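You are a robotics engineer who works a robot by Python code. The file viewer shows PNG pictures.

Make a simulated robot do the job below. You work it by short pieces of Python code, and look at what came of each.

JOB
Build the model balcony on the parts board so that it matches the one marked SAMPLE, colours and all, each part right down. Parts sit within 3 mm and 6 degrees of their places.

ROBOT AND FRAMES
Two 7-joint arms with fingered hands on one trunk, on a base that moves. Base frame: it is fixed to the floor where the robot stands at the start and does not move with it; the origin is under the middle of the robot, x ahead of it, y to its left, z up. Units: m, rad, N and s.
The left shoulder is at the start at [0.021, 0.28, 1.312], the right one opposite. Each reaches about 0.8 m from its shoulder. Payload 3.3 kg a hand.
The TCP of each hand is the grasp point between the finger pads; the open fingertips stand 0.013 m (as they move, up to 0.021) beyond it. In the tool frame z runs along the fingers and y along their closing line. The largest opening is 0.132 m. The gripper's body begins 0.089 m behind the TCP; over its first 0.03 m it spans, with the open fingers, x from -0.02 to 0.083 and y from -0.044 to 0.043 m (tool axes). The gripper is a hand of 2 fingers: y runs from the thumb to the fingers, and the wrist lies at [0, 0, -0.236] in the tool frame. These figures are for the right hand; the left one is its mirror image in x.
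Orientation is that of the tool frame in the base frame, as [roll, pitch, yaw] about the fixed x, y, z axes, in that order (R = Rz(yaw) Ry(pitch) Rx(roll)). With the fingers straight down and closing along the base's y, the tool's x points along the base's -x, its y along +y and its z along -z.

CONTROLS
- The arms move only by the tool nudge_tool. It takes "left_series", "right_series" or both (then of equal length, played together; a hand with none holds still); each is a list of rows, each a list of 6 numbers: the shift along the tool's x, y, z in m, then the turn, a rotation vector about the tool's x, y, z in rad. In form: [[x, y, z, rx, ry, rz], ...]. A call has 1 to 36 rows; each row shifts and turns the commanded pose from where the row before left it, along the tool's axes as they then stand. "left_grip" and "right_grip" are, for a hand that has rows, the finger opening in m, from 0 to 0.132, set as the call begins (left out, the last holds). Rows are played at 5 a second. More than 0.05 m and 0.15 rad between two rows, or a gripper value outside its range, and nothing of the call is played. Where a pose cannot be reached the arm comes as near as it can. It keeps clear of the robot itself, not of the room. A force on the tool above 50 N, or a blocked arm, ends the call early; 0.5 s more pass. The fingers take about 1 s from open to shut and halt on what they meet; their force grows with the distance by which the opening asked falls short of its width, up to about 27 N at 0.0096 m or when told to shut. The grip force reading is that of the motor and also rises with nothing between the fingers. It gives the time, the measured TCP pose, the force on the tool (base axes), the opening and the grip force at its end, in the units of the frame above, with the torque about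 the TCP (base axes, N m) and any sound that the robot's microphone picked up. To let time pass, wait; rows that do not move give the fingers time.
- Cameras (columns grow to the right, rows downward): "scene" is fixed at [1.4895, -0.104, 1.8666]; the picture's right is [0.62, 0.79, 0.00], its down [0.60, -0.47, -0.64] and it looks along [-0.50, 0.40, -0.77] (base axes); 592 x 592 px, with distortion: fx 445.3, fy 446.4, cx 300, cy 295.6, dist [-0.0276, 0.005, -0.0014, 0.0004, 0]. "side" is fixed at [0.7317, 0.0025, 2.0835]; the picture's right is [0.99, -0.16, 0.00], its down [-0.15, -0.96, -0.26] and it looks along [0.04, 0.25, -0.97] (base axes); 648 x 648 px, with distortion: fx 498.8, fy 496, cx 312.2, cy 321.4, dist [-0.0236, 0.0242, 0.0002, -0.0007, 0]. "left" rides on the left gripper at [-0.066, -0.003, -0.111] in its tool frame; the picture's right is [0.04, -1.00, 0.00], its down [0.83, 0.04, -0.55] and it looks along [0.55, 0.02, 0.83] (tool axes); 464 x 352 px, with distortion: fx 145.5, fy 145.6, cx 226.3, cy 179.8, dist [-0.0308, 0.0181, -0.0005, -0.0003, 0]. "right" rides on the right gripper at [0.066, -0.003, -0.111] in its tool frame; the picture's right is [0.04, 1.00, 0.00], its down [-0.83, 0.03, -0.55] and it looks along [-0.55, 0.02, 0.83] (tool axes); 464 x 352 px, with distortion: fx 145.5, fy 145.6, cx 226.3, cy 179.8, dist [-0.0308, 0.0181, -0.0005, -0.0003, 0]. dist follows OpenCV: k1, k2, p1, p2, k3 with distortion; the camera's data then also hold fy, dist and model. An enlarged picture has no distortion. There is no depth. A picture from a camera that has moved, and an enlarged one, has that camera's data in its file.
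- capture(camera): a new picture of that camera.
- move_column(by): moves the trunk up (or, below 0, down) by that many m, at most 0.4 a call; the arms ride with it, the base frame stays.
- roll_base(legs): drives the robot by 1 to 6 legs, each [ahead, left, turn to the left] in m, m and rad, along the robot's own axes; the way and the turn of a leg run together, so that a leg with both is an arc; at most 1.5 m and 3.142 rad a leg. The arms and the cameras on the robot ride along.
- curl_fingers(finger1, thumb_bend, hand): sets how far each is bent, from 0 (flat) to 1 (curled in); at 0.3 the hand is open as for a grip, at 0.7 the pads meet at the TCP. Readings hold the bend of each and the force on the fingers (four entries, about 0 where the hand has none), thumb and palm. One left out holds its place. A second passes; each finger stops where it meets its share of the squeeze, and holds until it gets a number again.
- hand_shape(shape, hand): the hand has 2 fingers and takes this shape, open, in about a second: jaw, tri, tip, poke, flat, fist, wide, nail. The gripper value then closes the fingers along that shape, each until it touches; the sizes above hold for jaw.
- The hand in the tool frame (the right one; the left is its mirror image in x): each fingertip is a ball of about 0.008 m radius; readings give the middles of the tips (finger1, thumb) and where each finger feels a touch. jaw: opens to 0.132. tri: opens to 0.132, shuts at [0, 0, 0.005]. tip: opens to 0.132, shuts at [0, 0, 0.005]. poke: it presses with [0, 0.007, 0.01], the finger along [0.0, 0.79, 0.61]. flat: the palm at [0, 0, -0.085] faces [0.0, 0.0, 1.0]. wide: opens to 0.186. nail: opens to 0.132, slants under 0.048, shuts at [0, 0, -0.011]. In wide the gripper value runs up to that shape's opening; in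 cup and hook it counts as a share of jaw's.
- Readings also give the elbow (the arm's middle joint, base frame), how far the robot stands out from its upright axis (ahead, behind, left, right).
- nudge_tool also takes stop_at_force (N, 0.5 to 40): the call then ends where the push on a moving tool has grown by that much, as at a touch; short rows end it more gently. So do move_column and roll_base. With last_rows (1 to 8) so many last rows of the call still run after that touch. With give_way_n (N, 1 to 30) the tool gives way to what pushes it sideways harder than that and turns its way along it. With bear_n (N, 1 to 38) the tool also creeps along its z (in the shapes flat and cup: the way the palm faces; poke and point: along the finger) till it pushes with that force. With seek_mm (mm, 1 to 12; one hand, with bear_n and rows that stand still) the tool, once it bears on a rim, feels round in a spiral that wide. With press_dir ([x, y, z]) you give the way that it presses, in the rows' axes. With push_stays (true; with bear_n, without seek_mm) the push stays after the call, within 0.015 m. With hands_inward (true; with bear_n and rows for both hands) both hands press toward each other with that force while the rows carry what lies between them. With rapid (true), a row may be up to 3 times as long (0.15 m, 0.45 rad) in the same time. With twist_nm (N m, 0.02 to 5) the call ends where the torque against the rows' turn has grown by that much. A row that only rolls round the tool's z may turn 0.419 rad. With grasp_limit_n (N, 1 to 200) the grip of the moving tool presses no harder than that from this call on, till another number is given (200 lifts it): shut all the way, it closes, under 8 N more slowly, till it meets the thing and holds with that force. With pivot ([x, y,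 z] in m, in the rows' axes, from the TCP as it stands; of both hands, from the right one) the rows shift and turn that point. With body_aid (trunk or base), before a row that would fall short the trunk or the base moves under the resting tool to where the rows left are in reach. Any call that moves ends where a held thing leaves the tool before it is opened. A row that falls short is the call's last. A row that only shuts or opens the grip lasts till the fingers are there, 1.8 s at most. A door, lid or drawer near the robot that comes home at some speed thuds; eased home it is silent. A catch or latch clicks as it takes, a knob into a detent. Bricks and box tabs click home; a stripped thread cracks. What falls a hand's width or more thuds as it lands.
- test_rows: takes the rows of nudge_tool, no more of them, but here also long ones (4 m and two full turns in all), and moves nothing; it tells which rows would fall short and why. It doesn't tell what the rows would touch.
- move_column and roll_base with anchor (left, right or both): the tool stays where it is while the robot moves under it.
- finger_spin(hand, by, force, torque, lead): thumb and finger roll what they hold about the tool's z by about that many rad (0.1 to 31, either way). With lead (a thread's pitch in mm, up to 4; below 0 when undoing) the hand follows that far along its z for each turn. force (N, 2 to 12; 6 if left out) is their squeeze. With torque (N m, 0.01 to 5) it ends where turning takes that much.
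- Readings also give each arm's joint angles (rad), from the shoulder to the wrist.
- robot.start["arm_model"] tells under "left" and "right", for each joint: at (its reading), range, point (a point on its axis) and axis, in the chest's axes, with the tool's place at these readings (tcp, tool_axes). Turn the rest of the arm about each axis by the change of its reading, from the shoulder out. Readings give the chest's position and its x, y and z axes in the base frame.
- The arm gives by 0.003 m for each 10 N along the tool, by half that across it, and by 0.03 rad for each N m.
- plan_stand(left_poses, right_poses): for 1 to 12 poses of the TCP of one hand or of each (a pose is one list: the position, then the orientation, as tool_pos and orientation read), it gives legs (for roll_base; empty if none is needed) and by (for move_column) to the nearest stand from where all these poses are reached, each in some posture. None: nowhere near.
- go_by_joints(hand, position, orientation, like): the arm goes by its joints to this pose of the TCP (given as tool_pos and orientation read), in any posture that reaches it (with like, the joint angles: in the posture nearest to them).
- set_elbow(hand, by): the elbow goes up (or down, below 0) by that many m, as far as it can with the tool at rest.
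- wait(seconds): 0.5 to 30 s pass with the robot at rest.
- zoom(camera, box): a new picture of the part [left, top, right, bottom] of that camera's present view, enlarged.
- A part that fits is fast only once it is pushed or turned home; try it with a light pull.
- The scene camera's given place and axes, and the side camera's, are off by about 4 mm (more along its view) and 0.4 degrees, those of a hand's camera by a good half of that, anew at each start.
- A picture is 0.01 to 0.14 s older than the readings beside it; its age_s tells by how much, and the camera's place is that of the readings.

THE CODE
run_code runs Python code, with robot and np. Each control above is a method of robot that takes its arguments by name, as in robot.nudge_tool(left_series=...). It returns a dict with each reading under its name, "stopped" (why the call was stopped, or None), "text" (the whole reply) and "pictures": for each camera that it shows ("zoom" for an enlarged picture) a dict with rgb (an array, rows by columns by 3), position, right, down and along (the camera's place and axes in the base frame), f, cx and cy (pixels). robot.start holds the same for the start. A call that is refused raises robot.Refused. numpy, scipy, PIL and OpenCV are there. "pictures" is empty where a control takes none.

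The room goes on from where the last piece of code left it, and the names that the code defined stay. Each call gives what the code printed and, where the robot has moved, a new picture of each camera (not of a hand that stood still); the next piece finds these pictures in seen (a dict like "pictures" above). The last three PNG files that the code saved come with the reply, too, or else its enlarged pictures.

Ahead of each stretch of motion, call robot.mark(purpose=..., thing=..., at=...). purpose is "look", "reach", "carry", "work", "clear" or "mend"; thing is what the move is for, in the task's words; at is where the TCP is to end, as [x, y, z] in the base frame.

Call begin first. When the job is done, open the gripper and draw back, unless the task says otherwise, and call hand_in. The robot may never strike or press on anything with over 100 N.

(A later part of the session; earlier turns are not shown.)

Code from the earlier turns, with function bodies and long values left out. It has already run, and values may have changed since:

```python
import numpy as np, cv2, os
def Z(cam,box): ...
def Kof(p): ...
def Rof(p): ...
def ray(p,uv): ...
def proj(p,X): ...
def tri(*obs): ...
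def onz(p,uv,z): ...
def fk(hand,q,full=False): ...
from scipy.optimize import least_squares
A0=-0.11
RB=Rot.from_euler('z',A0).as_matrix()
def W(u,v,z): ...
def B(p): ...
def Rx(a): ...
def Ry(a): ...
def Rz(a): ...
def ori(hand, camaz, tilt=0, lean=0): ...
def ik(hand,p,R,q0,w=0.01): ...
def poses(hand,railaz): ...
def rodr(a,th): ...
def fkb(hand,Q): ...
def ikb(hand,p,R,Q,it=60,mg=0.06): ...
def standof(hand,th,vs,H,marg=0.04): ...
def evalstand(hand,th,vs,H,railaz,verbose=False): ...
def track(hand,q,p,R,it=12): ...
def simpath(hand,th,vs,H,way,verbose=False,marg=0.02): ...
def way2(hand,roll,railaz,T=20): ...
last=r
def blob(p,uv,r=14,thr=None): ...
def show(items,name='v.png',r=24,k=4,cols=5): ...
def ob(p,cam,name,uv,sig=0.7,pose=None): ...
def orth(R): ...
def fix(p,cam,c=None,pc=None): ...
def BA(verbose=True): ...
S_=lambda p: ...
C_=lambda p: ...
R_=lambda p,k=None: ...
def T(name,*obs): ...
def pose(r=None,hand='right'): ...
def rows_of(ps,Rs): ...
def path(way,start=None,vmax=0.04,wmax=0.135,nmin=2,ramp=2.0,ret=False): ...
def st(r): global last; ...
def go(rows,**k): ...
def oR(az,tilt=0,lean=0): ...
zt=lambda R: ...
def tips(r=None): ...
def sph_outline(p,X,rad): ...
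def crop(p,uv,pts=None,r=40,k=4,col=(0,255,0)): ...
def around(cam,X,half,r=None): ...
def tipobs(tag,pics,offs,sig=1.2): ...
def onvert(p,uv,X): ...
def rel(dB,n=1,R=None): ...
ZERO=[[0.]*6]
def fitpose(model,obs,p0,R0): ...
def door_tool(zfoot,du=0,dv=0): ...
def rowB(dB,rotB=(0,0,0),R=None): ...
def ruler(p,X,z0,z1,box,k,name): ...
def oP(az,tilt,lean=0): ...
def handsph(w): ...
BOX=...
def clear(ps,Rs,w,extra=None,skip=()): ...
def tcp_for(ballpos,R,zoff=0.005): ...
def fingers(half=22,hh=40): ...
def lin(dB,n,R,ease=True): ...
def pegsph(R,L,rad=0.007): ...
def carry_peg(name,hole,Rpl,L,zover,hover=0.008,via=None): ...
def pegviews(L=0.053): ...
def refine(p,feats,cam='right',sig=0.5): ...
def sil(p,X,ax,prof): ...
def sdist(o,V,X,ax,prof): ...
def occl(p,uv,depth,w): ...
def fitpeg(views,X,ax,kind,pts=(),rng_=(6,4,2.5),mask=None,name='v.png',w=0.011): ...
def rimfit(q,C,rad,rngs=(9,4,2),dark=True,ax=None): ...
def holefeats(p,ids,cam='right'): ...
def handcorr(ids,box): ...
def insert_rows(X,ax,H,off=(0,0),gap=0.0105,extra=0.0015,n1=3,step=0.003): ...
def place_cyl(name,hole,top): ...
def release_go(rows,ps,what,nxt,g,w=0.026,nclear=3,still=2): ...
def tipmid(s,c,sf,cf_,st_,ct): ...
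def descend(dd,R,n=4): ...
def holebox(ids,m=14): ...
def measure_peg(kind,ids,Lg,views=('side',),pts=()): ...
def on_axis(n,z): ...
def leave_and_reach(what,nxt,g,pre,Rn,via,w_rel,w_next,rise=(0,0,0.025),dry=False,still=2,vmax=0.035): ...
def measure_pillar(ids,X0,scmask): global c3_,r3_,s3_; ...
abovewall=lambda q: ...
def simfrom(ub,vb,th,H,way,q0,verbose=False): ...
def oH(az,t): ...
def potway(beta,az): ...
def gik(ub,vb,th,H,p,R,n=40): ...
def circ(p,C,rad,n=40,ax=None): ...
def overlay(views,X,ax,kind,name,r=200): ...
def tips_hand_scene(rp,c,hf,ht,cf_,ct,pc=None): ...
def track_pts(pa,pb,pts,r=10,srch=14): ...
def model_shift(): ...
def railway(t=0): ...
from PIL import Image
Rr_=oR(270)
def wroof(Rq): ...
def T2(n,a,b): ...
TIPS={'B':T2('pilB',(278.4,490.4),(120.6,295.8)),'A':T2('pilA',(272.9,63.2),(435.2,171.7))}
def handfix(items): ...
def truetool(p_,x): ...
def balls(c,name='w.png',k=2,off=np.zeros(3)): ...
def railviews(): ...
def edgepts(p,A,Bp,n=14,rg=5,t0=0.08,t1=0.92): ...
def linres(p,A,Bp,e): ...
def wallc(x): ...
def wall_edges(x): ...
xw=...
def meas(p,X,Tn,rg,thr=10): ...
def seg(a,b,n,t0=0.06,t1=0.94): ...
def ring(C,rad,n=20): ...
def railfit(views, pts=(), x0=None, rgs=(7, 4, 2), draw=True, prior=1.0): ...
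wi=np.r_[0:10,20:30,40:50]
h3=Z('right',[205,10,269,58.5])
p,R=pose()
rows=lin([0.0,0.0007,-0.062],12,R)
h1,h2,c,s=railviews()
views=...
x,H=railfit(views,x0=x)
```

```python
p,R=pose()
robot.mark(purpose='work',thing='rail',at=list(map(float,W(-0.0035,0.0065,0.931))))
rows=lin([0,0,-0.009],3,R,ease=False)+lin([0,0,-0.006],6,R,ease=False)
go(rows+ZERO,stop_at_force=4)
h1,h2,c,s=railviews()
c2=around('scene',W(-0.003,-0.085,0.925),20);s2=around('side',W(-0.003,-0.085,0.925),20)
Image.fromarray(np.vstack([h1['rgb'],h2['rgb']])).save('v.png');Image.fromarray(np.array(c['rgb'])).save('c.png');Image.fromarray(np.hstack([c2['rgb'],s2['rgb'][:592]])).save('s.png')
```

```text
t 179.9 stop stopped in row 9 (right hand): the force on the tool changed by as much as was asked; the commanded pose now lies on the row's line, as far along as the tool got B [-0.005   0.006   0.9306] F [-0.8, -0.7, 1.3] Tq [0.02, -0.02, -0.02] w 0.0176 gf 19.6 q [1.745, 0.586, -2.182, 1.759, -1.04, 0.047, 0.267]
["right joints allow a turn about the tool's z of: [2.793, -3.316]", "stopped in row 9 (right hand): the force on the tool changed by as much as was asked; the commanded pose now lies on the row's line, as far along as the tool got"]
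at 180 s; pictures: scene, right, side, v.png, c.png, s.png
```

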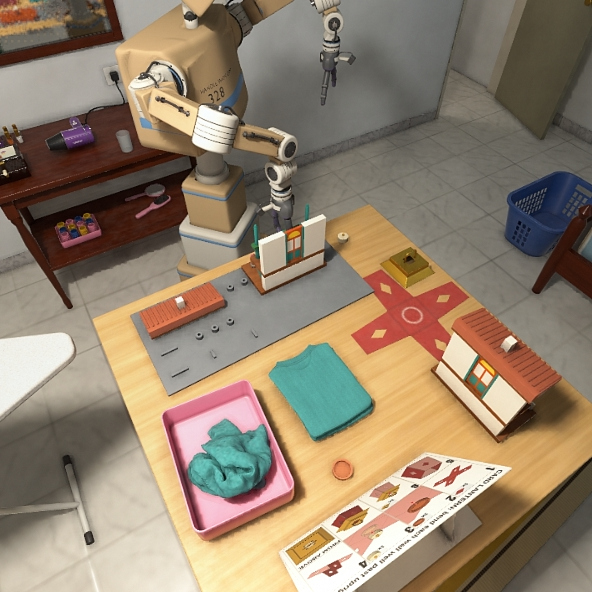

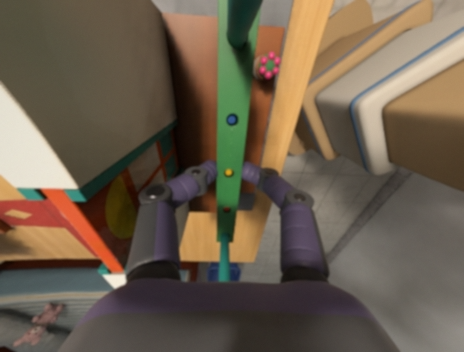

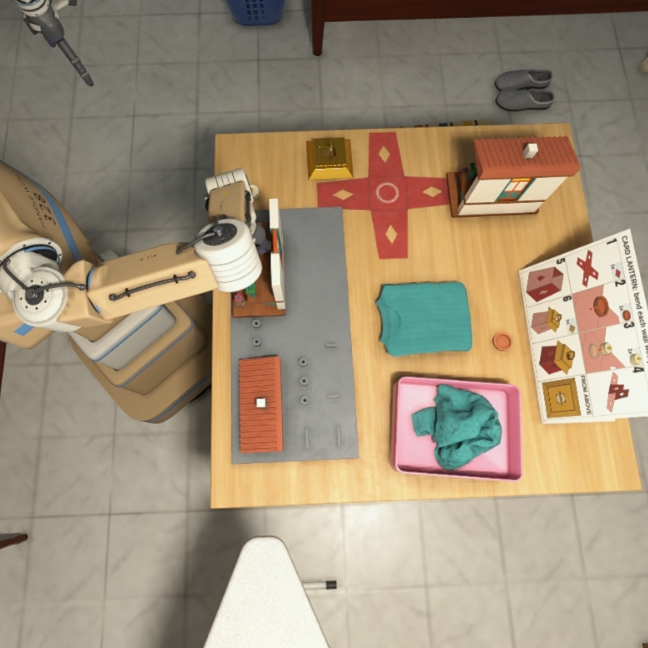

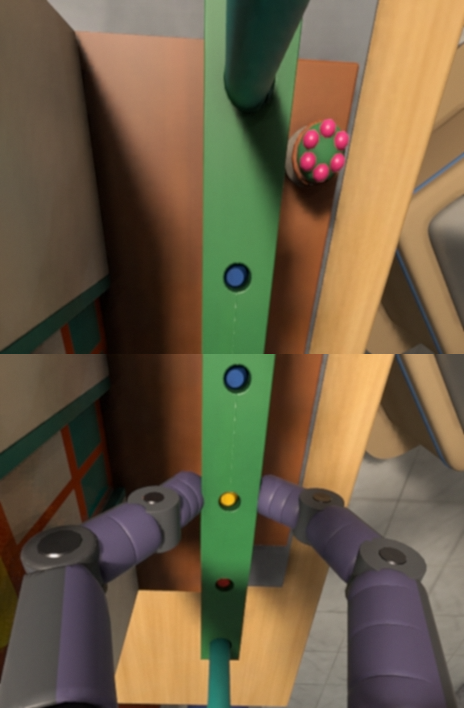

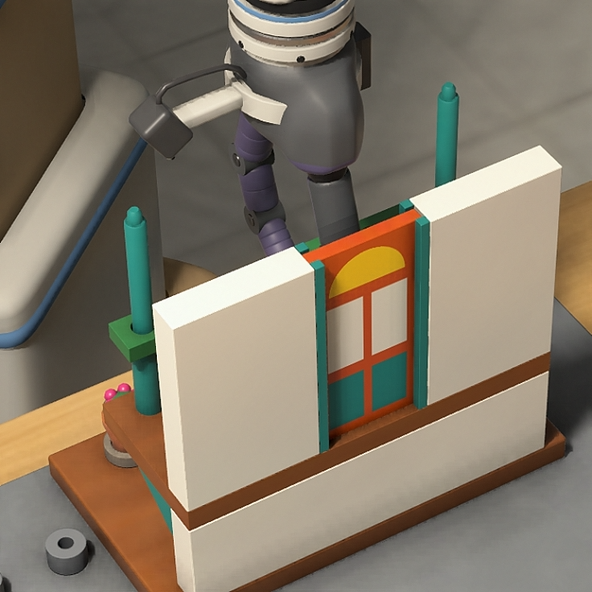

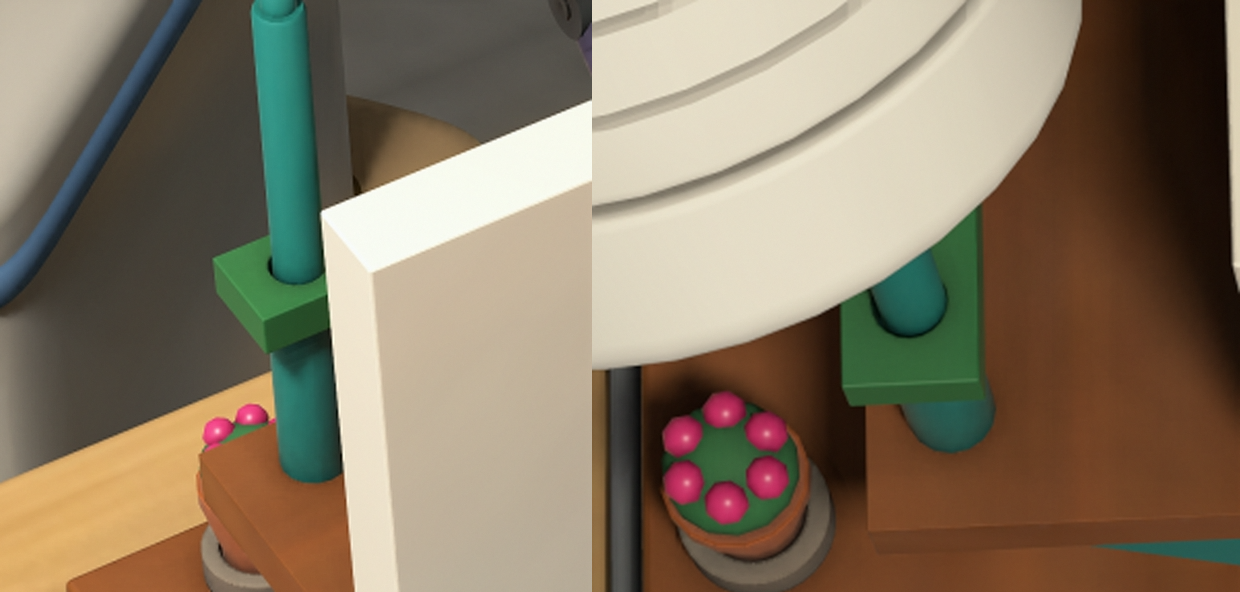

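```python
T('front',(C_(c2),(214,259)),(S_(s2),(251,387)));T('back',(C_(c2),(265,316)),(S_(s2),(386,380)))
sa_s=Z('side',[440,100,590,250]);sa_c=Z('scene',[422,298,572,448])
ro_s=around('side',W(0.003,-0.356,0.83),56);ro_c=around('scene',W(0.003,-0.356,0.83),50)
up=lambda p_,k=1.6:cv2.resize(np.array(p_['rgb']),None,fx=k,fy=k,interpolation=cv2.INTER_CUBIC)
Image.fromarray(np.array(sa_s['rgb'])).save('v.png');Image.fromarray(np.array(sa_c['rgb'])).save('c.png');Image.fromarray(np.hstack([ro_s['rgb'],np.pad(ro_c['rgb'],((0,56),(0,0),(0,0)))])).save('s.png')
```

```text
front [-0.0138 -0.0978  0.9333] [0.0, 0.0]
back [ 0.0079 -0.0978  0.9347] [0.0003, 0.0003]
at 180 s; pictures: v.png, c.png, s.png
```

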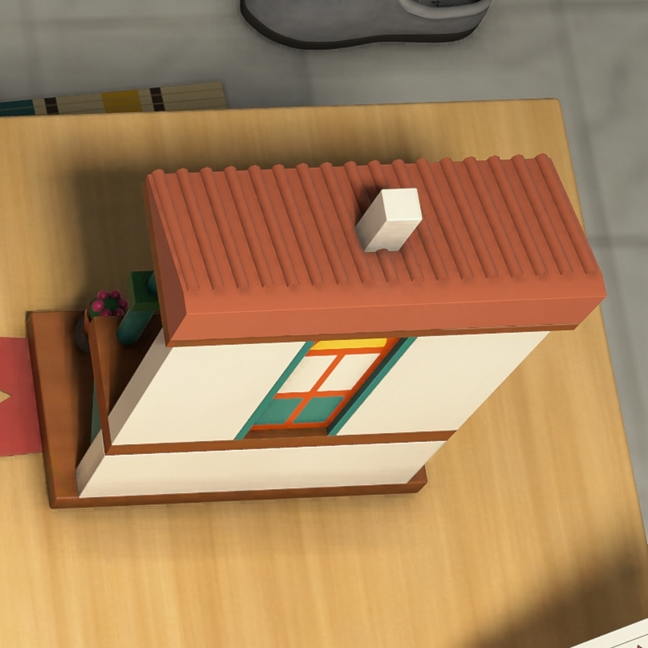

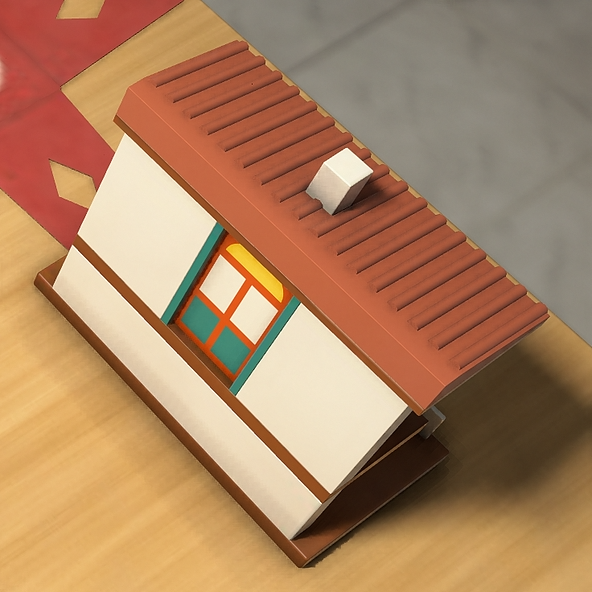

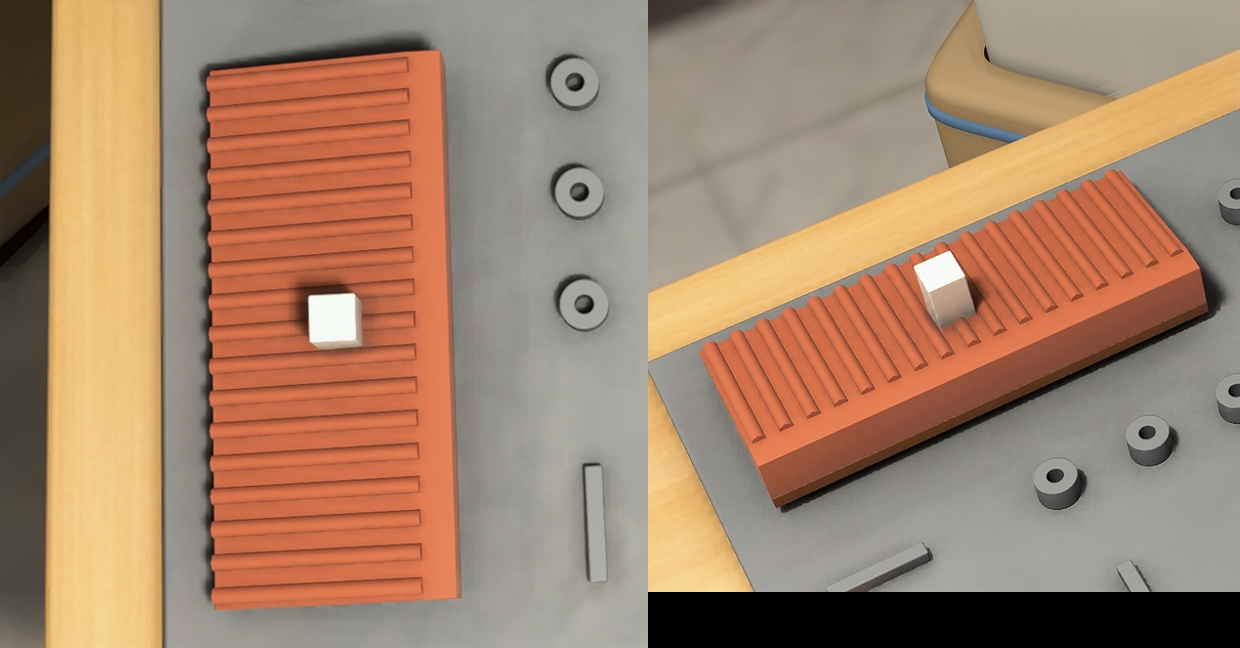

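```python
a_,b_=S_(ro_s),C_(ro_c)
L={}
for n,u1,u2 in (('bt-',(456,598),(110,467)),('bt+',(440,51),(552,267)),('bb-',(461,597),(130,508)),('c1',(309,343),(266,264)),('c2',(308,295),(302,252)),('c3',(355,293),(317,277)),('c4',(356,341),(281,290))):
    L[n]=T(n,(a_,u1),(b_,u2))
a_,b_=S_(sa_s),C_(sa_c)
M={}
for n,u1,u2 in (('bt-',(187,316),(128,87)),('bt+',(606,294),(446,389)),('bb-',(168,346),(113,121)),('bb+',(575,329),(421,415)),('c1',(381,189),(348,149)),('c2',(416,188),(372,170)),('c3',(421,218),(349,184)),('c4',(386,220),(325,162)),('wb-',(79,497),(53,287)),('wb+',(409,483),(291,540))):
    M[n]=T(n,(a_,u1),(b_,u2))
ev=M['wb+']-M['wb-'];ev[2]=0;print(np.linalg.norm(ev));ev/=np.linalg.norm(ev);eu=np.cross(ev,[0,0,1]);o_=(M['wb+']+M['wb-'])/2
for n in M: print(n,np.array([(M[n]-o_)@eu,(M[n]-o_)@ev,M[n][2]]).round(4))
```

```text
bt- [ 0.0566 -0.4737  0.8315] [0.0001, 0.0001]
bt+ [ 0.0568 -0.2385  0.8331] [0.0004, 0.0004]
bb- [ 0.0566 -0.473   0.7959] [0.0003, 0.0003]
c1 [-0.0008 -0.3657  0.8572] [0.0007, 0.0007]
c2 [-0.0013 -0.3461  0.8543] [0.0002, 0.0002]
c3 [ 0.0189 -0.3462  0.8553] [0.0002, 0.0002]
c4 [ 0.0191 -0.3658  0.8574] [0.0007, 0.0007]
bt- [0.5638 0.1449 1.0326] [0.001, 0.001]
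bt+ [0.8    0.1491 1.0278] [0.0001, 0.0001]
bb- [0.5643 0.1457 0.9979] [0.0001, 0.0001]
bb+ [0.7992 0.1479 0.9956] [0.0012, 0.0012]
c1 [0.6721 0.205  1.0538] [0.0007, 0.0007]
c2 [0.69   0.2029 1.0564] [0.0006, 0.0006]
c3 [0.6896 0.184  1.0566] [0.0006, 0.0006]
c4 [0.6715 0.1853 1.0547] [0.001, 0.001]
wb- [0.571  0.1534 0.7971] [0.0009, 0.0009]
wb+ [0.7905 0.1534 0.7972] [0.0013, 0.0013]
0.21957856405044507
bt- [ 0.0085 -0.117   1.0326]
bt+ [0.0043 0.1193 1.0278]
bb- [ 0.0076 -0.1165  0.9979]
bb+ [0.0055 0.1185 0.9956]
c1 [-0.0516 -0.0087  1.0538]
c2 [-0.0495  0.0093  1.0564]
c3 [-0.0306  0.0089  1.0566]
c4 [-0.0319 -0.0092  1.0547]
wb- [-0.     -0.1098  0.7971]
wb+ [-0.      0.1098  0.7972]
at 180 s; pictures: none, as the robot has not moved
```

```python
def efit(views,modelf,x0,rgs=(6,3,2),xs=1e-3,prior=None,name='v.png',camf=None):
    # views: (pic,[parts]); modelf(x)->dict part->Nx6 in base frame
    x=np.array(x0,float);camf=camf or (lambda i,pic,x:pic)
    get=lambda m,parts:np.vstack([m[k] for k in parts])
    for rg in rgs:
        m=modelf(x);D=[meas(camf(i,pic,x),get(m,parts)[:,:3],get(m,parts)[:,3:],rg) for i,(pic,parts) in enumerate(views)]
        def f(x):
            m=modelf(x);o=[((proj(camf(i,pic,x),get(m,parts)[:,:3])-e)*nn).sum(1)[ok]/0.5 for i,((pic,parts),(ok,e,nn)) in enumerate(zip(views,D))]
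            return np.concatenate(o+([prior(x)] if prior else []))
        so=least_squares(f,x,x_scale=xs,loss='soft_l1' if rg>3 else 'cauchy');x=so.x
    m=modelf(x);tl=[]
    for i,((pic,parts),(ok,e,nn)) in enumerate(zip(views,D)):
        im=cv2.resize(np.array(pic['rgb']),None,fx=2,fy=2,interpolation=cv2.INTER_CUBIC)
        for q,o_ in zip(proj(camf(i,pic,x),get(m,parts)[:,:3]),ok):
            if np.abs(q).max()<3000: cv2.circle(im,tuple(int(round(2*v_+0.5)) for v_ in q),2,(0,0,255) if o_ else (0,255,255),-1)
        tl.append(cv2.resize(im,(int(im.shape[1]*900/im.shape[0]),900),interpolation=cv2.INTER_AREA))
    if name: Image.fromarray(np.hstack(tl)).save(name)
    J=so.jac;sd=np.sqrt(np.diag(np.linalg.pinv(J.T@J)));print('med',np.median(np.abs(so.fun)).round(2),'n',len(so.fun));return x,sd
def roofm(hl,ht,hs,cu,ch,cz,cv=0):
    # origin: middle of the back bottom edge
    m={'bt':seg([0,-hl,ht],[0,hl,ht],20),'bb':seg([0,-hl,0],[0,hl,0],20),'bs':seg([0,-hl,hs],[0,hl,hs],20),'v-':seg([0,-hl,hs],[0,-hl,ht],6,.15,.85),'v+':seg([0,hl,hs],[0,hl,ht],6,.15,.85),
       't-':seg([0,-hl,ht],[-0.009,-hl,ht],4,.2,.9),'t+':seg([0,hl,ht],[-0.009,hl,ht],4,.2,.9),'s-':seg([0,-hl,0],[-0.1,-hl,0],10),'s+':seg([0,hl,0],[-0.1,hl,0],10)}
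    P=[[cu-ch,cv-ch,cz],[cu-ch,cv+ch,cz],[cu+ch,cv+ch,cz],[cu+ch,cv-ch,cz]]
    for i in range(4): m['c%d'%i]=seg(P[i],P[(i+1)%4],6,.15,.85)
    return m
def place(m,c_,Q): return {k:np.c_[c_+v[:,:3]@Q.T,v[:,3:]@Q.T] for k,v in m.items()}
fl=lambda x:place(roofm(*x[4:]),W(*x[:3]),RB@Rz(x[3]))
xl,sd=efit([(S_(ro_s),['bt','t-','t+','c0','c1','c2','c3']),(C_(ro_c),['bt','bb','bs','v-','v+','t-','t+','c0','c1','c2','c3'])],fl,[0.0566,-0.356,0.7965,0,0.1175,0.036,0.007,-0.0477,0.0099,0.0595,0])
print(xl.round(4),sd.round(4))
```

```text
med 0.2 n 155
[ 0.0566 -0.356   0.7968  0.0012  0.1178  0.0355  0.0072 -0.0478  0.0099  0.0591  0.0001] [0.0001 0.0001 0.0001 0.0005 0.0001 0.0001 0.0001 0.0001 0.     0.0002 0.0001]
at 180 s; pictures: v.png
```

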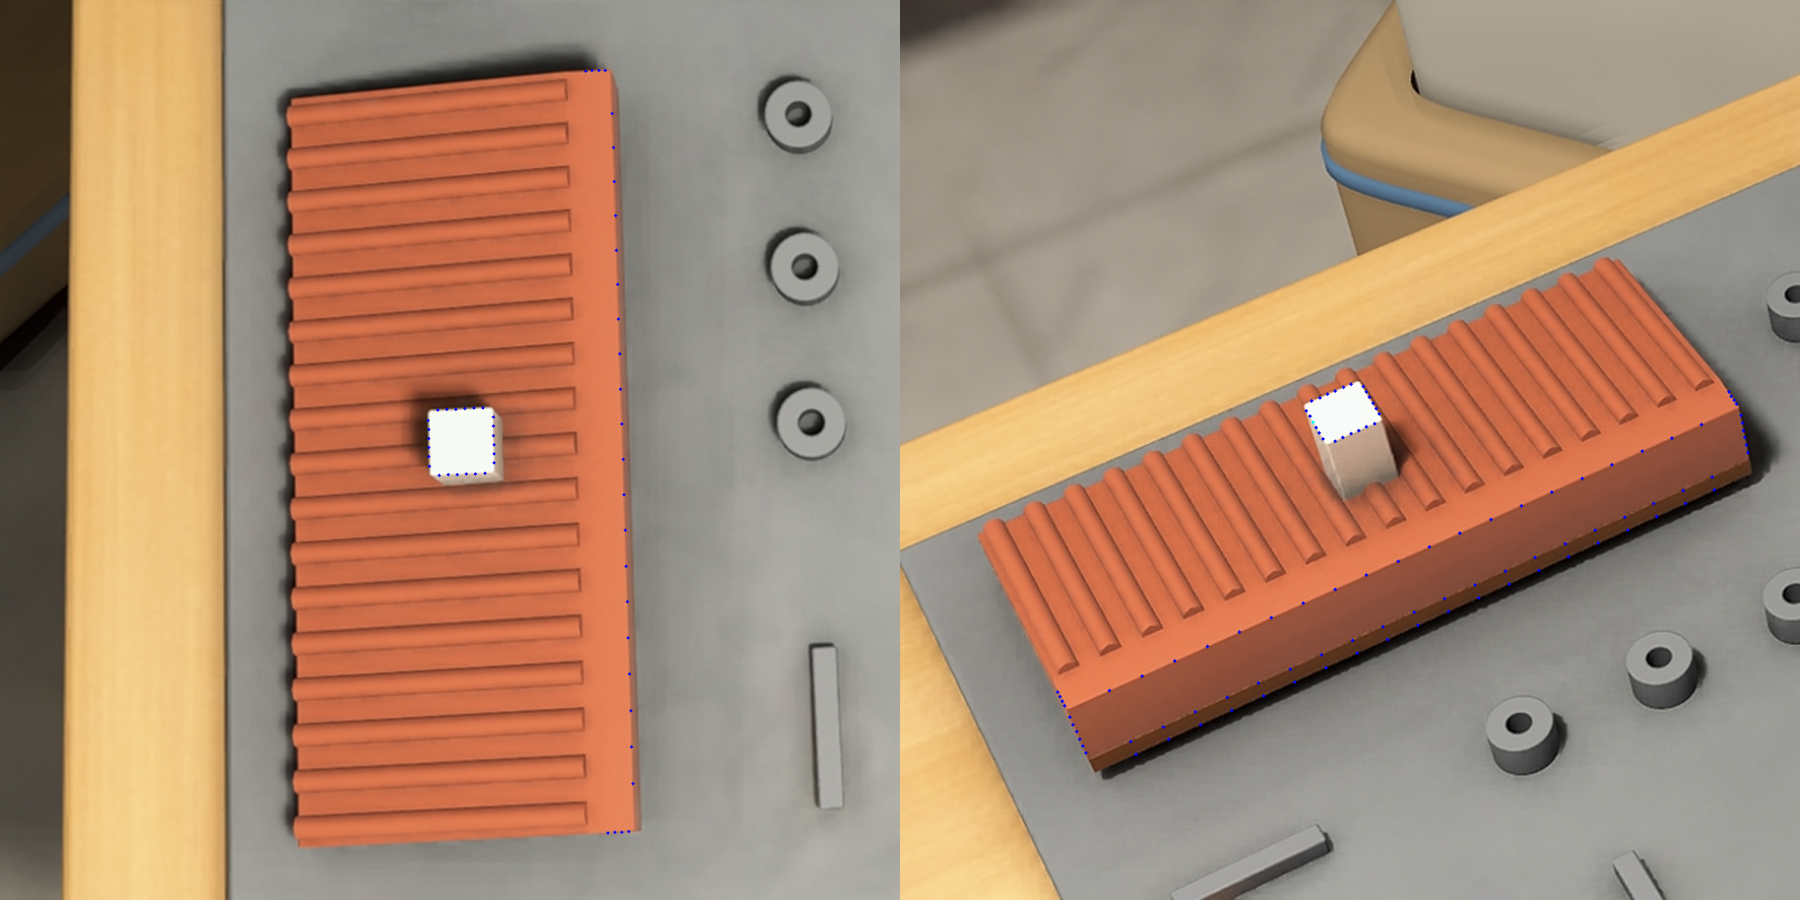

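```python
def wallm(zb,z1,z2,hl=0.1096,dw=0.027,df=0.0225,zt=0.2016):
    # origin: middle of back face at wall top
    o=-zt
    m={'w-':seg([0,-hl,o+z2],[0,-hl,-0.03],12),'w+':seg([0,hl,o+z2],[0,hl,-0.03],12),'l-':seg([0,-hl,o+zb],[0,-hl,o+z1],8),'l+':seg([0,hl,o+zb],[0,hl,o+z1],8),
       'wb':seg([0,-hl,o+zb],[0,hl,o+zb],20),'z1':seg([0,-hl,o+z1],[0,hl,o+z1],20),'z2':np.vstack([seg([0,-hl,o+z2],[0,-0.03,o+z2],8),seg([0,0.03,o+z2],[0,hl,o+z2],8)]),
       'd-':seg([0,-dw,o+z2],[0,-dw,-0.03],12),'d+':seg([0,dw,o+z2],[0,dw,-0.03],12)}
    return m
c0w=W(xw[1]-xw[5]*0.0046,(xw[2]+xw[3])/2,xw[4]);Qw=RB@Rz(xw[5])
xm,sd=efit([(C_(c),['w-','w+','l-','l+','wb','z1','z2','d-','d+'])],lambda x:place(wallm(x[0],x[1],x[2],x[3],x[4]),c0w+RB@np.array([0,x[5],0]),Qw),[0,0.0645,0.075,0.1096,0.027,0],name='w.png')
print(xm,sd)
WM=wallm(*xm[:5]);RM=roofm(*xl[4:10],0)
yaw0=np.arctan2(eu[1],eu[0])
def fs(x):
    Q=Rz(x[3]);c_=x[:3];m=place(WM,c_,Q);m.update(place(RM,c_+Q@x[4:7],Q@Rz(x[7])));return m
def camf(i,pic,x):
    q=dict(pic)
    if i==1: q['position']=np.array(pic['position'])+x[8:11]
    return q
x0=np.r_[o_[0],o_[1],0.9988,yaw0,0.0066,0,0,0,0,0,0]
parts=['w-','w+','l-','l+','wb','z1','z2','d-','d+','bt','bb','bs','v-','v+','c0','c1','c2','c3']
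for sz in (0.0002,0.003):
    xs_,sd=efit([(S_(sa_s),parts),(C_(sa_c),parts)],fs,x0,camf=camf,prior=lambda x:np.r_[x[8:11]/0.002,x[6]/sz])
    print(xs_.round(4),sd.round(4))
```

```text
med 0.26 n 116
[0.003  0.0619 0.076  0.1093 0.0267 0.0003] [0.0001 0.0001 0.0001 0.0001 0.0001 0.0001]
med 0.68 n 435
[ 1.3459  0.5664  0.9955 -1.6792  0.0062  0.0004  0.0002 -0.0041 -0.0008  0.0011 -0.0033] [0.0004 0.0004 0.0008 0.0007 0.0002 0.0001 0.0002 0.0011 0.0005 0.0005 0.0008]
med 0.65 n 435
[ 1.346   0.5666  0.9952 -1.6791  0.0063  0.0004  0.0003 -0.0042 -0.0007  0.0011 -0.0035] [0.0004 0.0004 0.0008 0.0007 0.0002 0.0001 0.0003 0.0011 0.0005 0.0005 0.0008]
at 180 s; pictures: w.png, v.png
```

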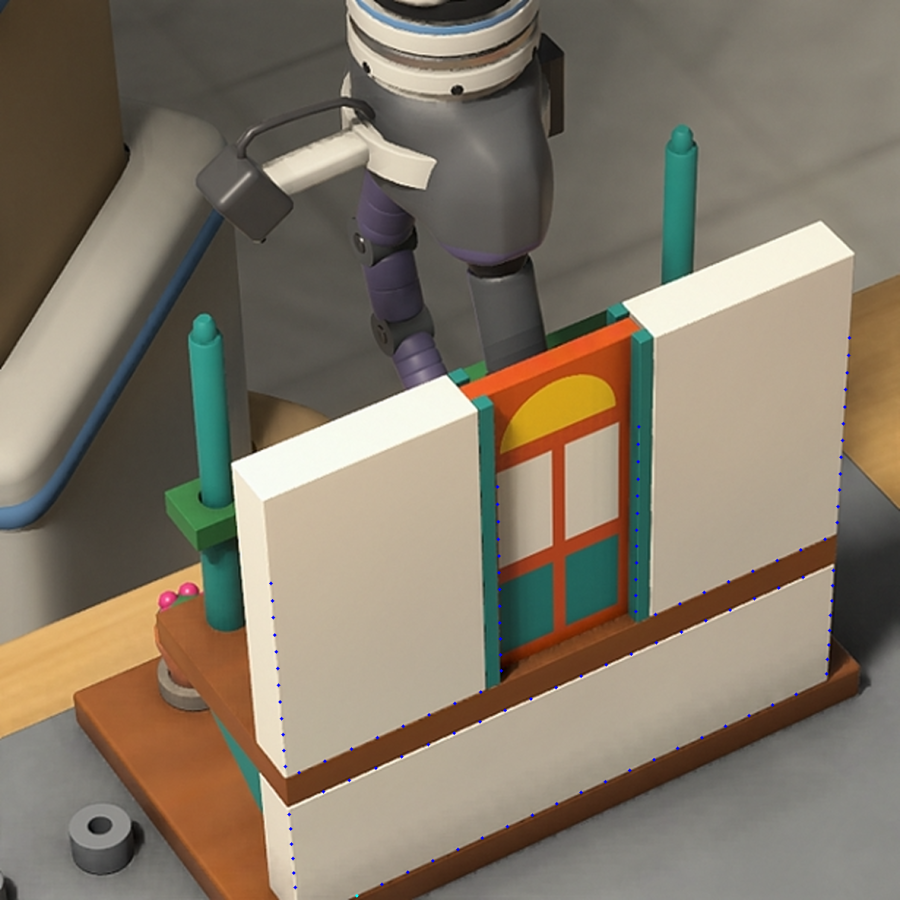

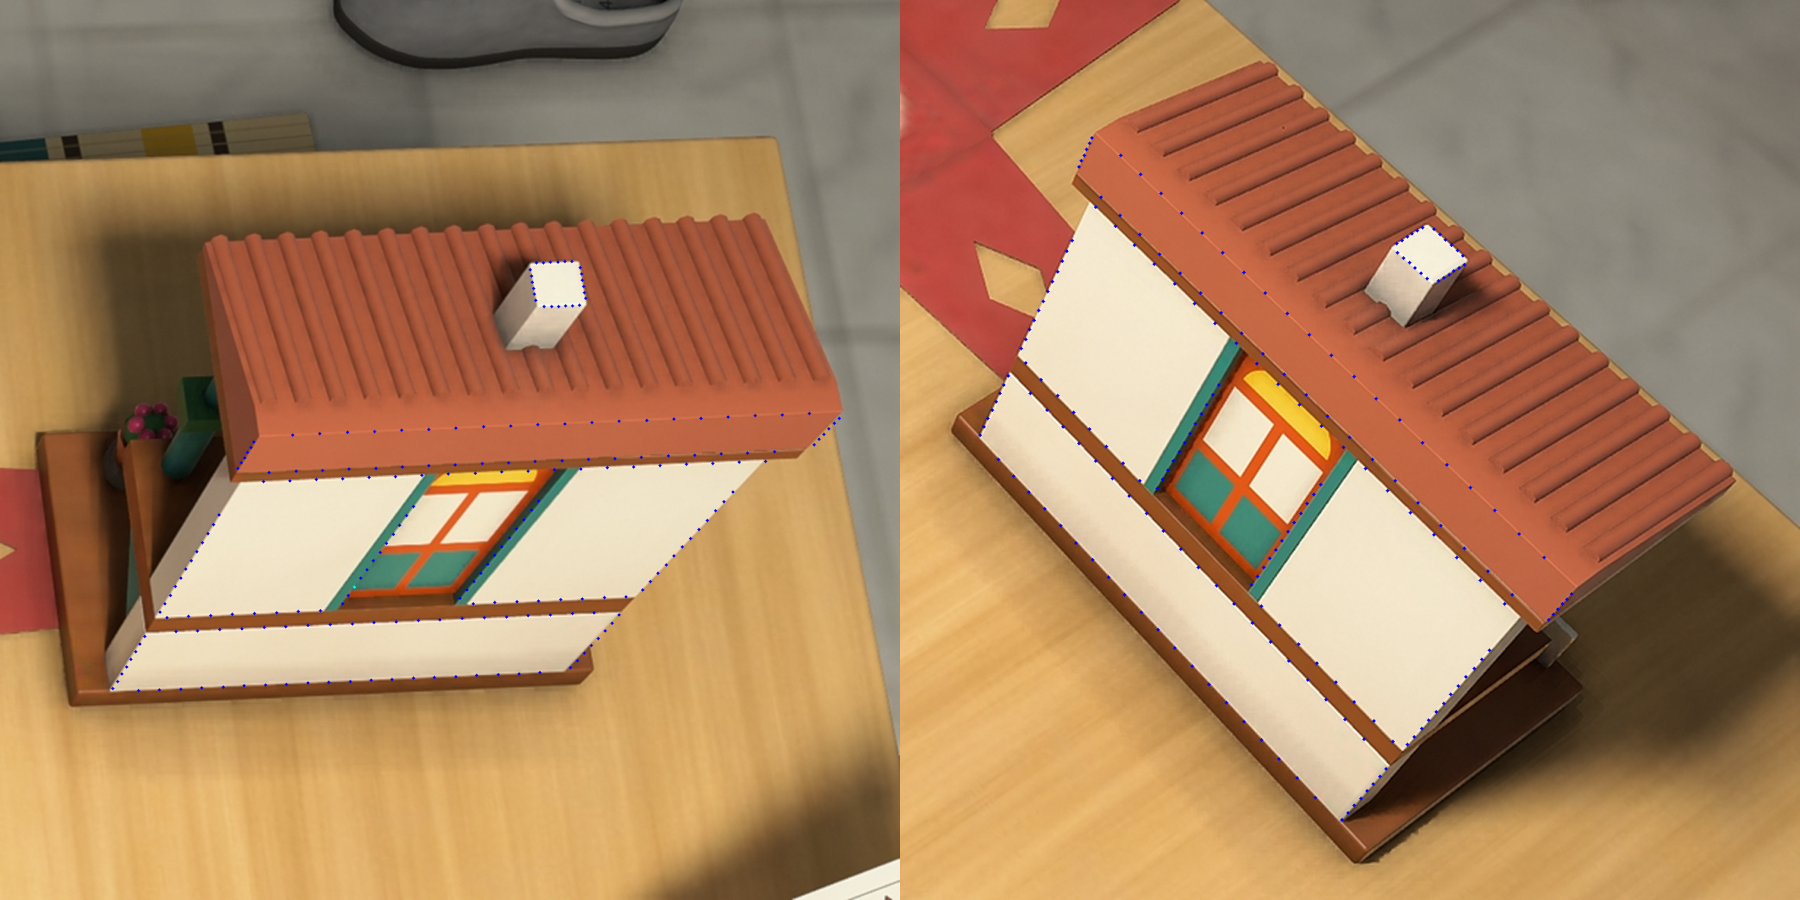

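```python
q0=last['right_joint angles'];cb=B(np.array(last['chest position']));th0=last['robot x, y, heading'][2]-A0;print(cb,np.degrees(th0))
def rotB(p_,a): 
    v_=Rz(a)@(np.array(p_)-[cb[0],cb[1],0]);return v_+[cb[0],cb[1],0]
def wr(a):
    return [('out',rotB((-0.004,0.006,1.055),a),RB@Rz(a)@RB.T@Rr_),('v',(0.0,-0.27,0.99),Rr_),('pre',(0.0088,-0.356,0.89),Rr_),('g',(0.0088,-0.356,0.85),Rr_),('up',(0.015,-0.353,0.93),Rr_),('via',(0.04,-0.31,1.06),Rr_),('via1',(0.05,-0.24,1.105),Rr_),('via2',(0.045,-0.1,1.11),Rr_),('above',(0.032,0.005,1.09),Rr_),('place',(0.032,0.005,1.057),Rr_),('out',(0.032,0.005,1.12),Rr_)]
# start posture: the one after rising at the present stand
qq=np.array(q0);p0_,R0_=fk('right',qq)
for s_ in np.linspace(0,1,6)[1:]: qq,e=track('right',qq,p0_+[0,0,0.124*s_],R0_)
for a in (-0.15,-0.22,-0.32,-0.40):
    print('turn',a);simfrom(cb[0],cb[1],th0+a,1.311,wr(a),qq,True)
```

```text
[-0.4733 -0.0195  1.3114] 40.10704565915762
turn -0.15
out       0.0 0.0 [ 2.08  0.6  -2.16  1.88 -1.18  0.31  0.34] [-0.04 -0.26  1.42]
v         0.0 0.0 [ 2.06  1.33 -2.23  2.05 -1.36  0.01 -0.34] [-0.09 -0.44  1.34]
pre       0.0 0.0 [ 1.49  1.49 -2.01  1.76 -1.07 -0.1  -0.77] [-0.12 -0.47  1.3 ]
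g         0.0 0.0 [ 1.25  1.42 -1.92  1.66 -0.92 -0.11 -0.8 ] [-0.11 -0.46  1.28]
up        0.0 0.0 [ 1.38  1.52 -1.7   1.8  -1.26 -0.08 -0.76] [-0.13 -0.48  1.3 ]
via       0.0054 0.0054 [ 2.52  1.27 -2.56  1.83 -1.46  0.22 -0.57] [-0.1  -0.44  1.38]
via1      0.0 0.0 [ 2.47  1.03 -2.46  1.82 -1.4   0.38 -0.39] [-0.08 -0.4   1.43]
via2      0.0 0.0 [ 2.25  0.64 -2.28  1.7  -1.24  0.49 -0.08] [-0.06 -0.28  1.45]
above     0.0 0.0 [ 2.09  0.33 -2.22  1.46 -1.17  0.54  0.05] [-0.06 -0.18  1.44]
place     0.0 0.0 [ 2.01  0.34 -2.2   1.46 -1.15  0.46  0.06] [-0.05 -0.18  1.42]
out       0.0 0.0 [ 2.16  0.31 -2.23  1.44 -1.2   0.62  0.03] [-0.07 -0.18  1.46]
turn -0.22
out       0.0 0.0 [ 2.08  0.6  -2.16  1.88 -1.18  0.31  0.34] [-0.06 -0.29  1.42]
v         0.0 0.0 [ 2.01  1.18 -2.23  1.97 -1.29  0.05 -0.35] [-0.1  -0.44  1.35]
pre       0.0 0.0 [ 1.51  1.35 -2.02  1.69 -1.07 -0.07 -0.77] [-0.12 -0.47  1.29]
g         0.0 0.0 [ 1.29  1.29 -1.92  1.59 -0.96 -0.09 -0.81] [-0.12 -0.46  1.27]
up        0.0 0.0 [ 1.48  1.39 -1.8   1.73 -1.27 -0.06 -0.76] [-0.13 -0.48  1.3 ]
via       0.0 0.0 [ 2.33  1.17 -2.39  1.77 -1.42  0.25 -0.59] [-0.11 -0.44  1.39]
via1      0.0 0.0 [ 2.36  0.91 -2.4   1.73 -1.35  0.42 -0.42] [-0.09 -0.39  1.43]
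via2      0.0 0.0 [ 2.2   0.52 -2.27  1.58 -1.22  0.53 -0.13] [-0.07 -0.27  1.45]
above     0.0 0.0 [ 2.06  0.21 -2.22  1.32 -1.17  0.6  -0.02] [-0.08 -0.18  1.43]
place     0.0 0.0 [ 1.98  0.22 -2.21  1.32 -1.14  0.52 -0.  ] [-0.07 -0.17  1.41]
out       0.0 0.0 [ 2.13  0.19 -2.25  1.29 -1.19  0.68 -0.04] [-0.09 -0.17  1.45]
turn -0.32
out       0.0 0.0 [ 2.08  0.6  -2.16  1.88 -1.18  0.31  0.34] [-0.09 -0.33  1.42]
v         0.0 0.0 [ 1.95  0.99 -2.21  1.85 -1.22  0.11 -0.37] [-0.11 -0.43  1.36]
pre       0.0 0.0 [ 1.52  1.16 -2.03  1.58 -1.07 -0.02 -0.77] [-0.13 -0.46  1.29]
g         0.0 0.0 [ 1.33  1.12 -1.93  1.47 -1.   -0.05 -0.83] [-0.13 -0.45  1.27]
up        0.0 0.0 [ 1.57  1.19 -1.9   1.61 -1.24 -0.02 -0.77] [-0.13 -0.47  1.3 ]
via       0.0 0.0 [ 2.17  0.98 -2.3   1.64 -1.35  0.3  -0.62] [-0.12 -0.43  1.4 ]
via1      0.0 0.0 [ 2.24  0.73 -2.34  1.58 -1.29  0.48 -0.47] [-0.11 -0.37  1.44]
via2      0.0 0.0 [ 2.14  0.35 -2.26  1.4  -1.2   0.6  -0.22] [-0.1  -0.26  1.45]
above     0.0 0.0 [ 2.01  0.01 -2.26  1.08 -1.17  0.71 -0.13] [-0.11 -0.16  1.42]
place     0.0 0.0 [ 1.94  0.03 -2.24  1.09 -1.14  0.62 -0.12] [-0.1  -0.16  1.4 ]
out       0.0 0.0 [ 2.08 -0.01 -2.3   1.05 -1.18  0.8  -0.16] [-0.12 -0.16  1.44]
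turn -0.4
out       0.0 0.0 [ 2.08  0.6  -2.16  1.88 -1.18  0.31  0.34] [-0.11 -0.36  1.42]
v         0.0 0.0 [ 1.92  0.84 -2.2   1.74 -1.17  0.16 -0.41] [-0.12 -0.42  1.37]
pre       0.0 0.0 [ 1.53  1.01 -2.04  1.47 -1.07  0.03 -0.79] [-0.14 -0.45  1.29]
g         0.0 0.0 [ 1.36  0.97 -1.95  1.36 -1.01 -0.01 -0.86] [-0.14 -0.45  1.26]
up        0.0 0.0 [ 1.59  1.03 -1.95  1.5  -1.22  0.03 -0.79] [-0.14 -0.46  1.3 ]
via       0.0 0.0 [ 2.09  0.83 -2.27  1.52 -1.3   0.36 -0.65] [-0.13 -0.42  1.4 ]
via1      0.0 0.0 [ 2.17  0.59 -2.31  1.44 -1.26  0.53 -0.52] [-0.12 -0.36  1.44]
via2      0.0 0.0 [ 2.09  0.2  -2.27  1.23 -1.19  0.68 -0.3 ] [-0.12 -0.24  1.44]
above     0.0 0.0 [ 1.98 -0.17 -2.37  0.86 -1.14  0.85 -0.22] [-0.14 -0.14  1.41]
place     0.0 0.0 [ 1.9  -0.15 -2.33  0.86 -1.13  0.76 -0.21] [-0.13 -0.14  1.39]
out       0.0 0.0 [ 2.04 -0.19 -2.43  0.84 -1.13  0.96 -0.22] [-0.15 -0.14  1.42]
at 180 s; pictures: none, as the robot has not moved
```

```python
p,R=pose()
BOX.pop('rail',None);BOX['rail2']=([-0.0141,-0.0985,0.9237],[0.0078,0.109,0.934])
p_end=p+RB@np.array([-0.012,0,0.127])
robot.mark(purpose='clear',thing='rail',at=list(map(float,p_end)))
rows=path([(p+RB@np.array([0,0,0.016]),R),(p+RB@np.array([-0.007,0,0.05]),R),(p_end,R)],vmax=0.016,ramp=3)
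print(len(rows))
go(ZERO*2+rows,right_grip=0.028)
ref_c2=around('scene',W(0.01,0.005,0.98),49);hh_=Z('right',[130,0,330,152]);hh2=Z('right',[130,110,330,262])
Image.fromarray(np.vstack([hh_['rgb'],hh2['rgb']])).save('v.png');Image.fromarray(np.array(ref_c2['rgb'])).save('c.png')
```

```text
11
t 183.4 stop None B [-0.0162  0.0079  1.0584] F [0.8, 0.6, 0.3] Tq [-0.02, 0.0, -0.01] w 0.0292 gf 0.0 q [2.054, 0.63, -2.065, 1.93, -1.253, 0.29, 0.377]
["right joints allow a turn about the tool's z of: [2.618, -3.491]"]
at 183 s; pictures: scene, right, side, v.png, c.png
```

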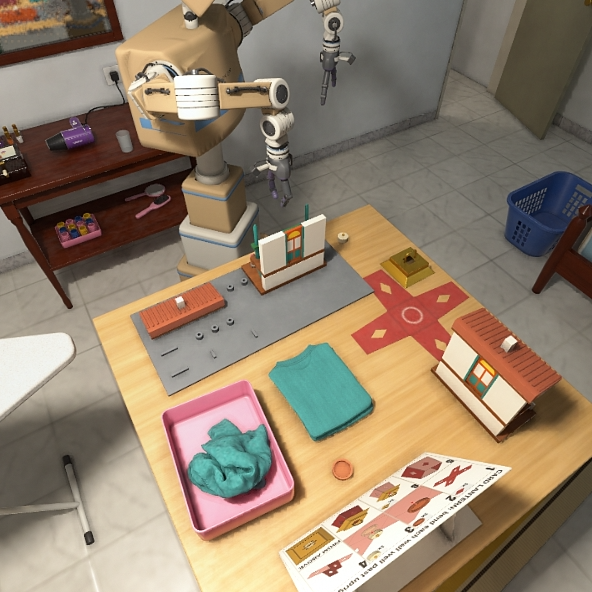

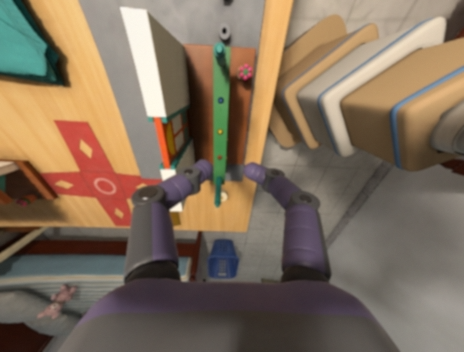

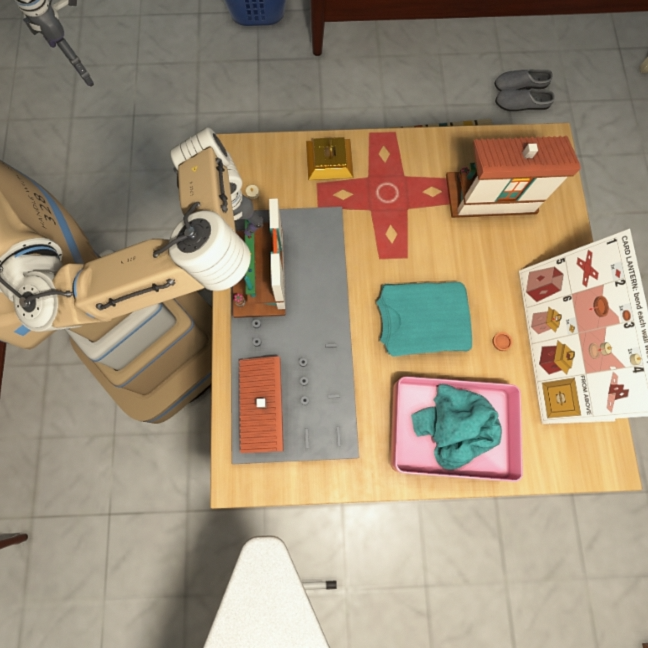

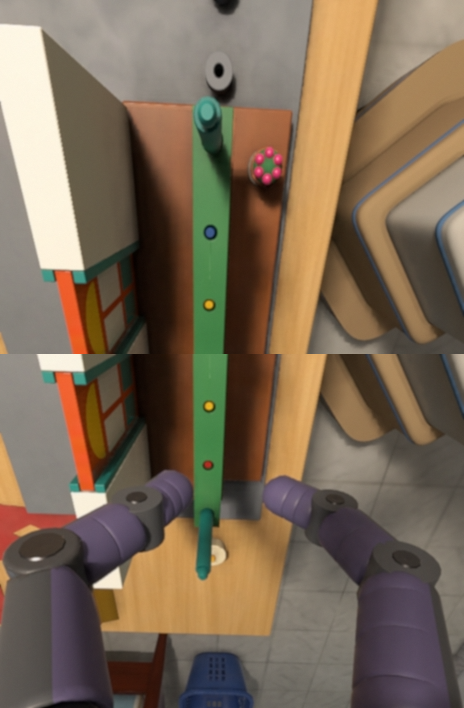

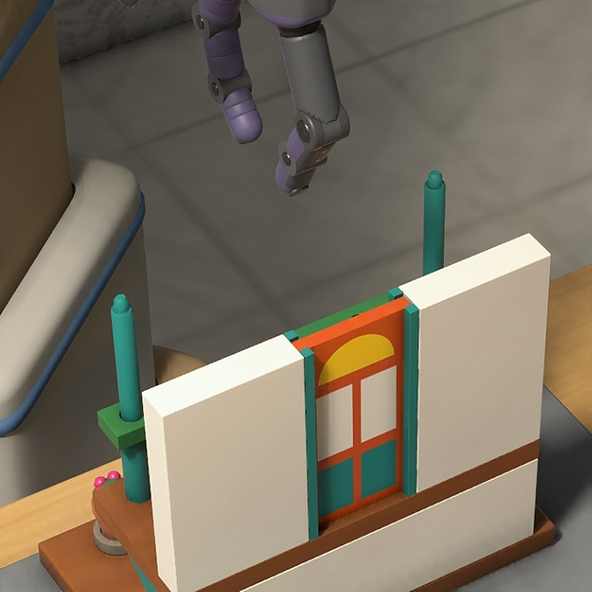

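```python
gch=np.array([0.0088,-0.356,0.850])
robot.mark(purpose='reach',thing='roof',at=list(map(float,W(*gch))))
r=st(robot.roll_base(legs=[[0,0,-0.30]]))
print(last['robot x, y, heading'])
p,R=pose()
BOX['roof']=([-0.051,-0.474,0.79],[0.057,-0.238,0.835])
rows,ps,Rs=path([(W(-0.008,-0.27,0.99),oR(264)),(W(0.007,-0.345,0.925),Rr_),(W(0.0088,-0.356,0.89),Rr_)],vmax=0.024,ramp=3,ret=True)
cl=clear(ps,Rs,0.046);tr=robot.test_rows(right_series=rows)['text'];print(len(rows),cl,tr)
if r['stopped'] is None and tr.startswith('every row') and min(cl.values(),default=30)>15:
    go(rows+ZERO,right_grip=0.046,grasp_limit_n=200)
    h,c,s=fingers(half=30,hh=70)
```

```text
t 184.7 stop None B [-0.0263 -0.1298  1.0579] F [-0.3, 0.4, 0.3] Tq [0.02, 0.01, 0.04] w 0.0292 gf 0.1 q [2.054, 0.632, -2.065, 1.93, -1.251, 0.288, 0.377]
[0.1816, 0.517, 0.294]
15 {'chim': np.float64(26.0)} every row is in reach
right fingertips at the last pose, as now bent (base frame): [[0.6, 0.137, 0.884], [0.644, 0.133, 0.885]]
t 188.6 stop None B [ 0.0096 -0.3555  0.8898] F [0.0, -0.1, -0.5] Tq [0.03, 0.01, -0.01] w 0.0474 gf 0.1 q [1.627, 1.197, -2.154, 1.637, -1.03, -0.016, -0.742]
["right joints allow a turn about the tool's z of: [3.84, -2.269]"]
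at 189 s; pictures: scene, right, left, side, 493_zoom.png, 494_zoom.png, 495_zoom.png
```

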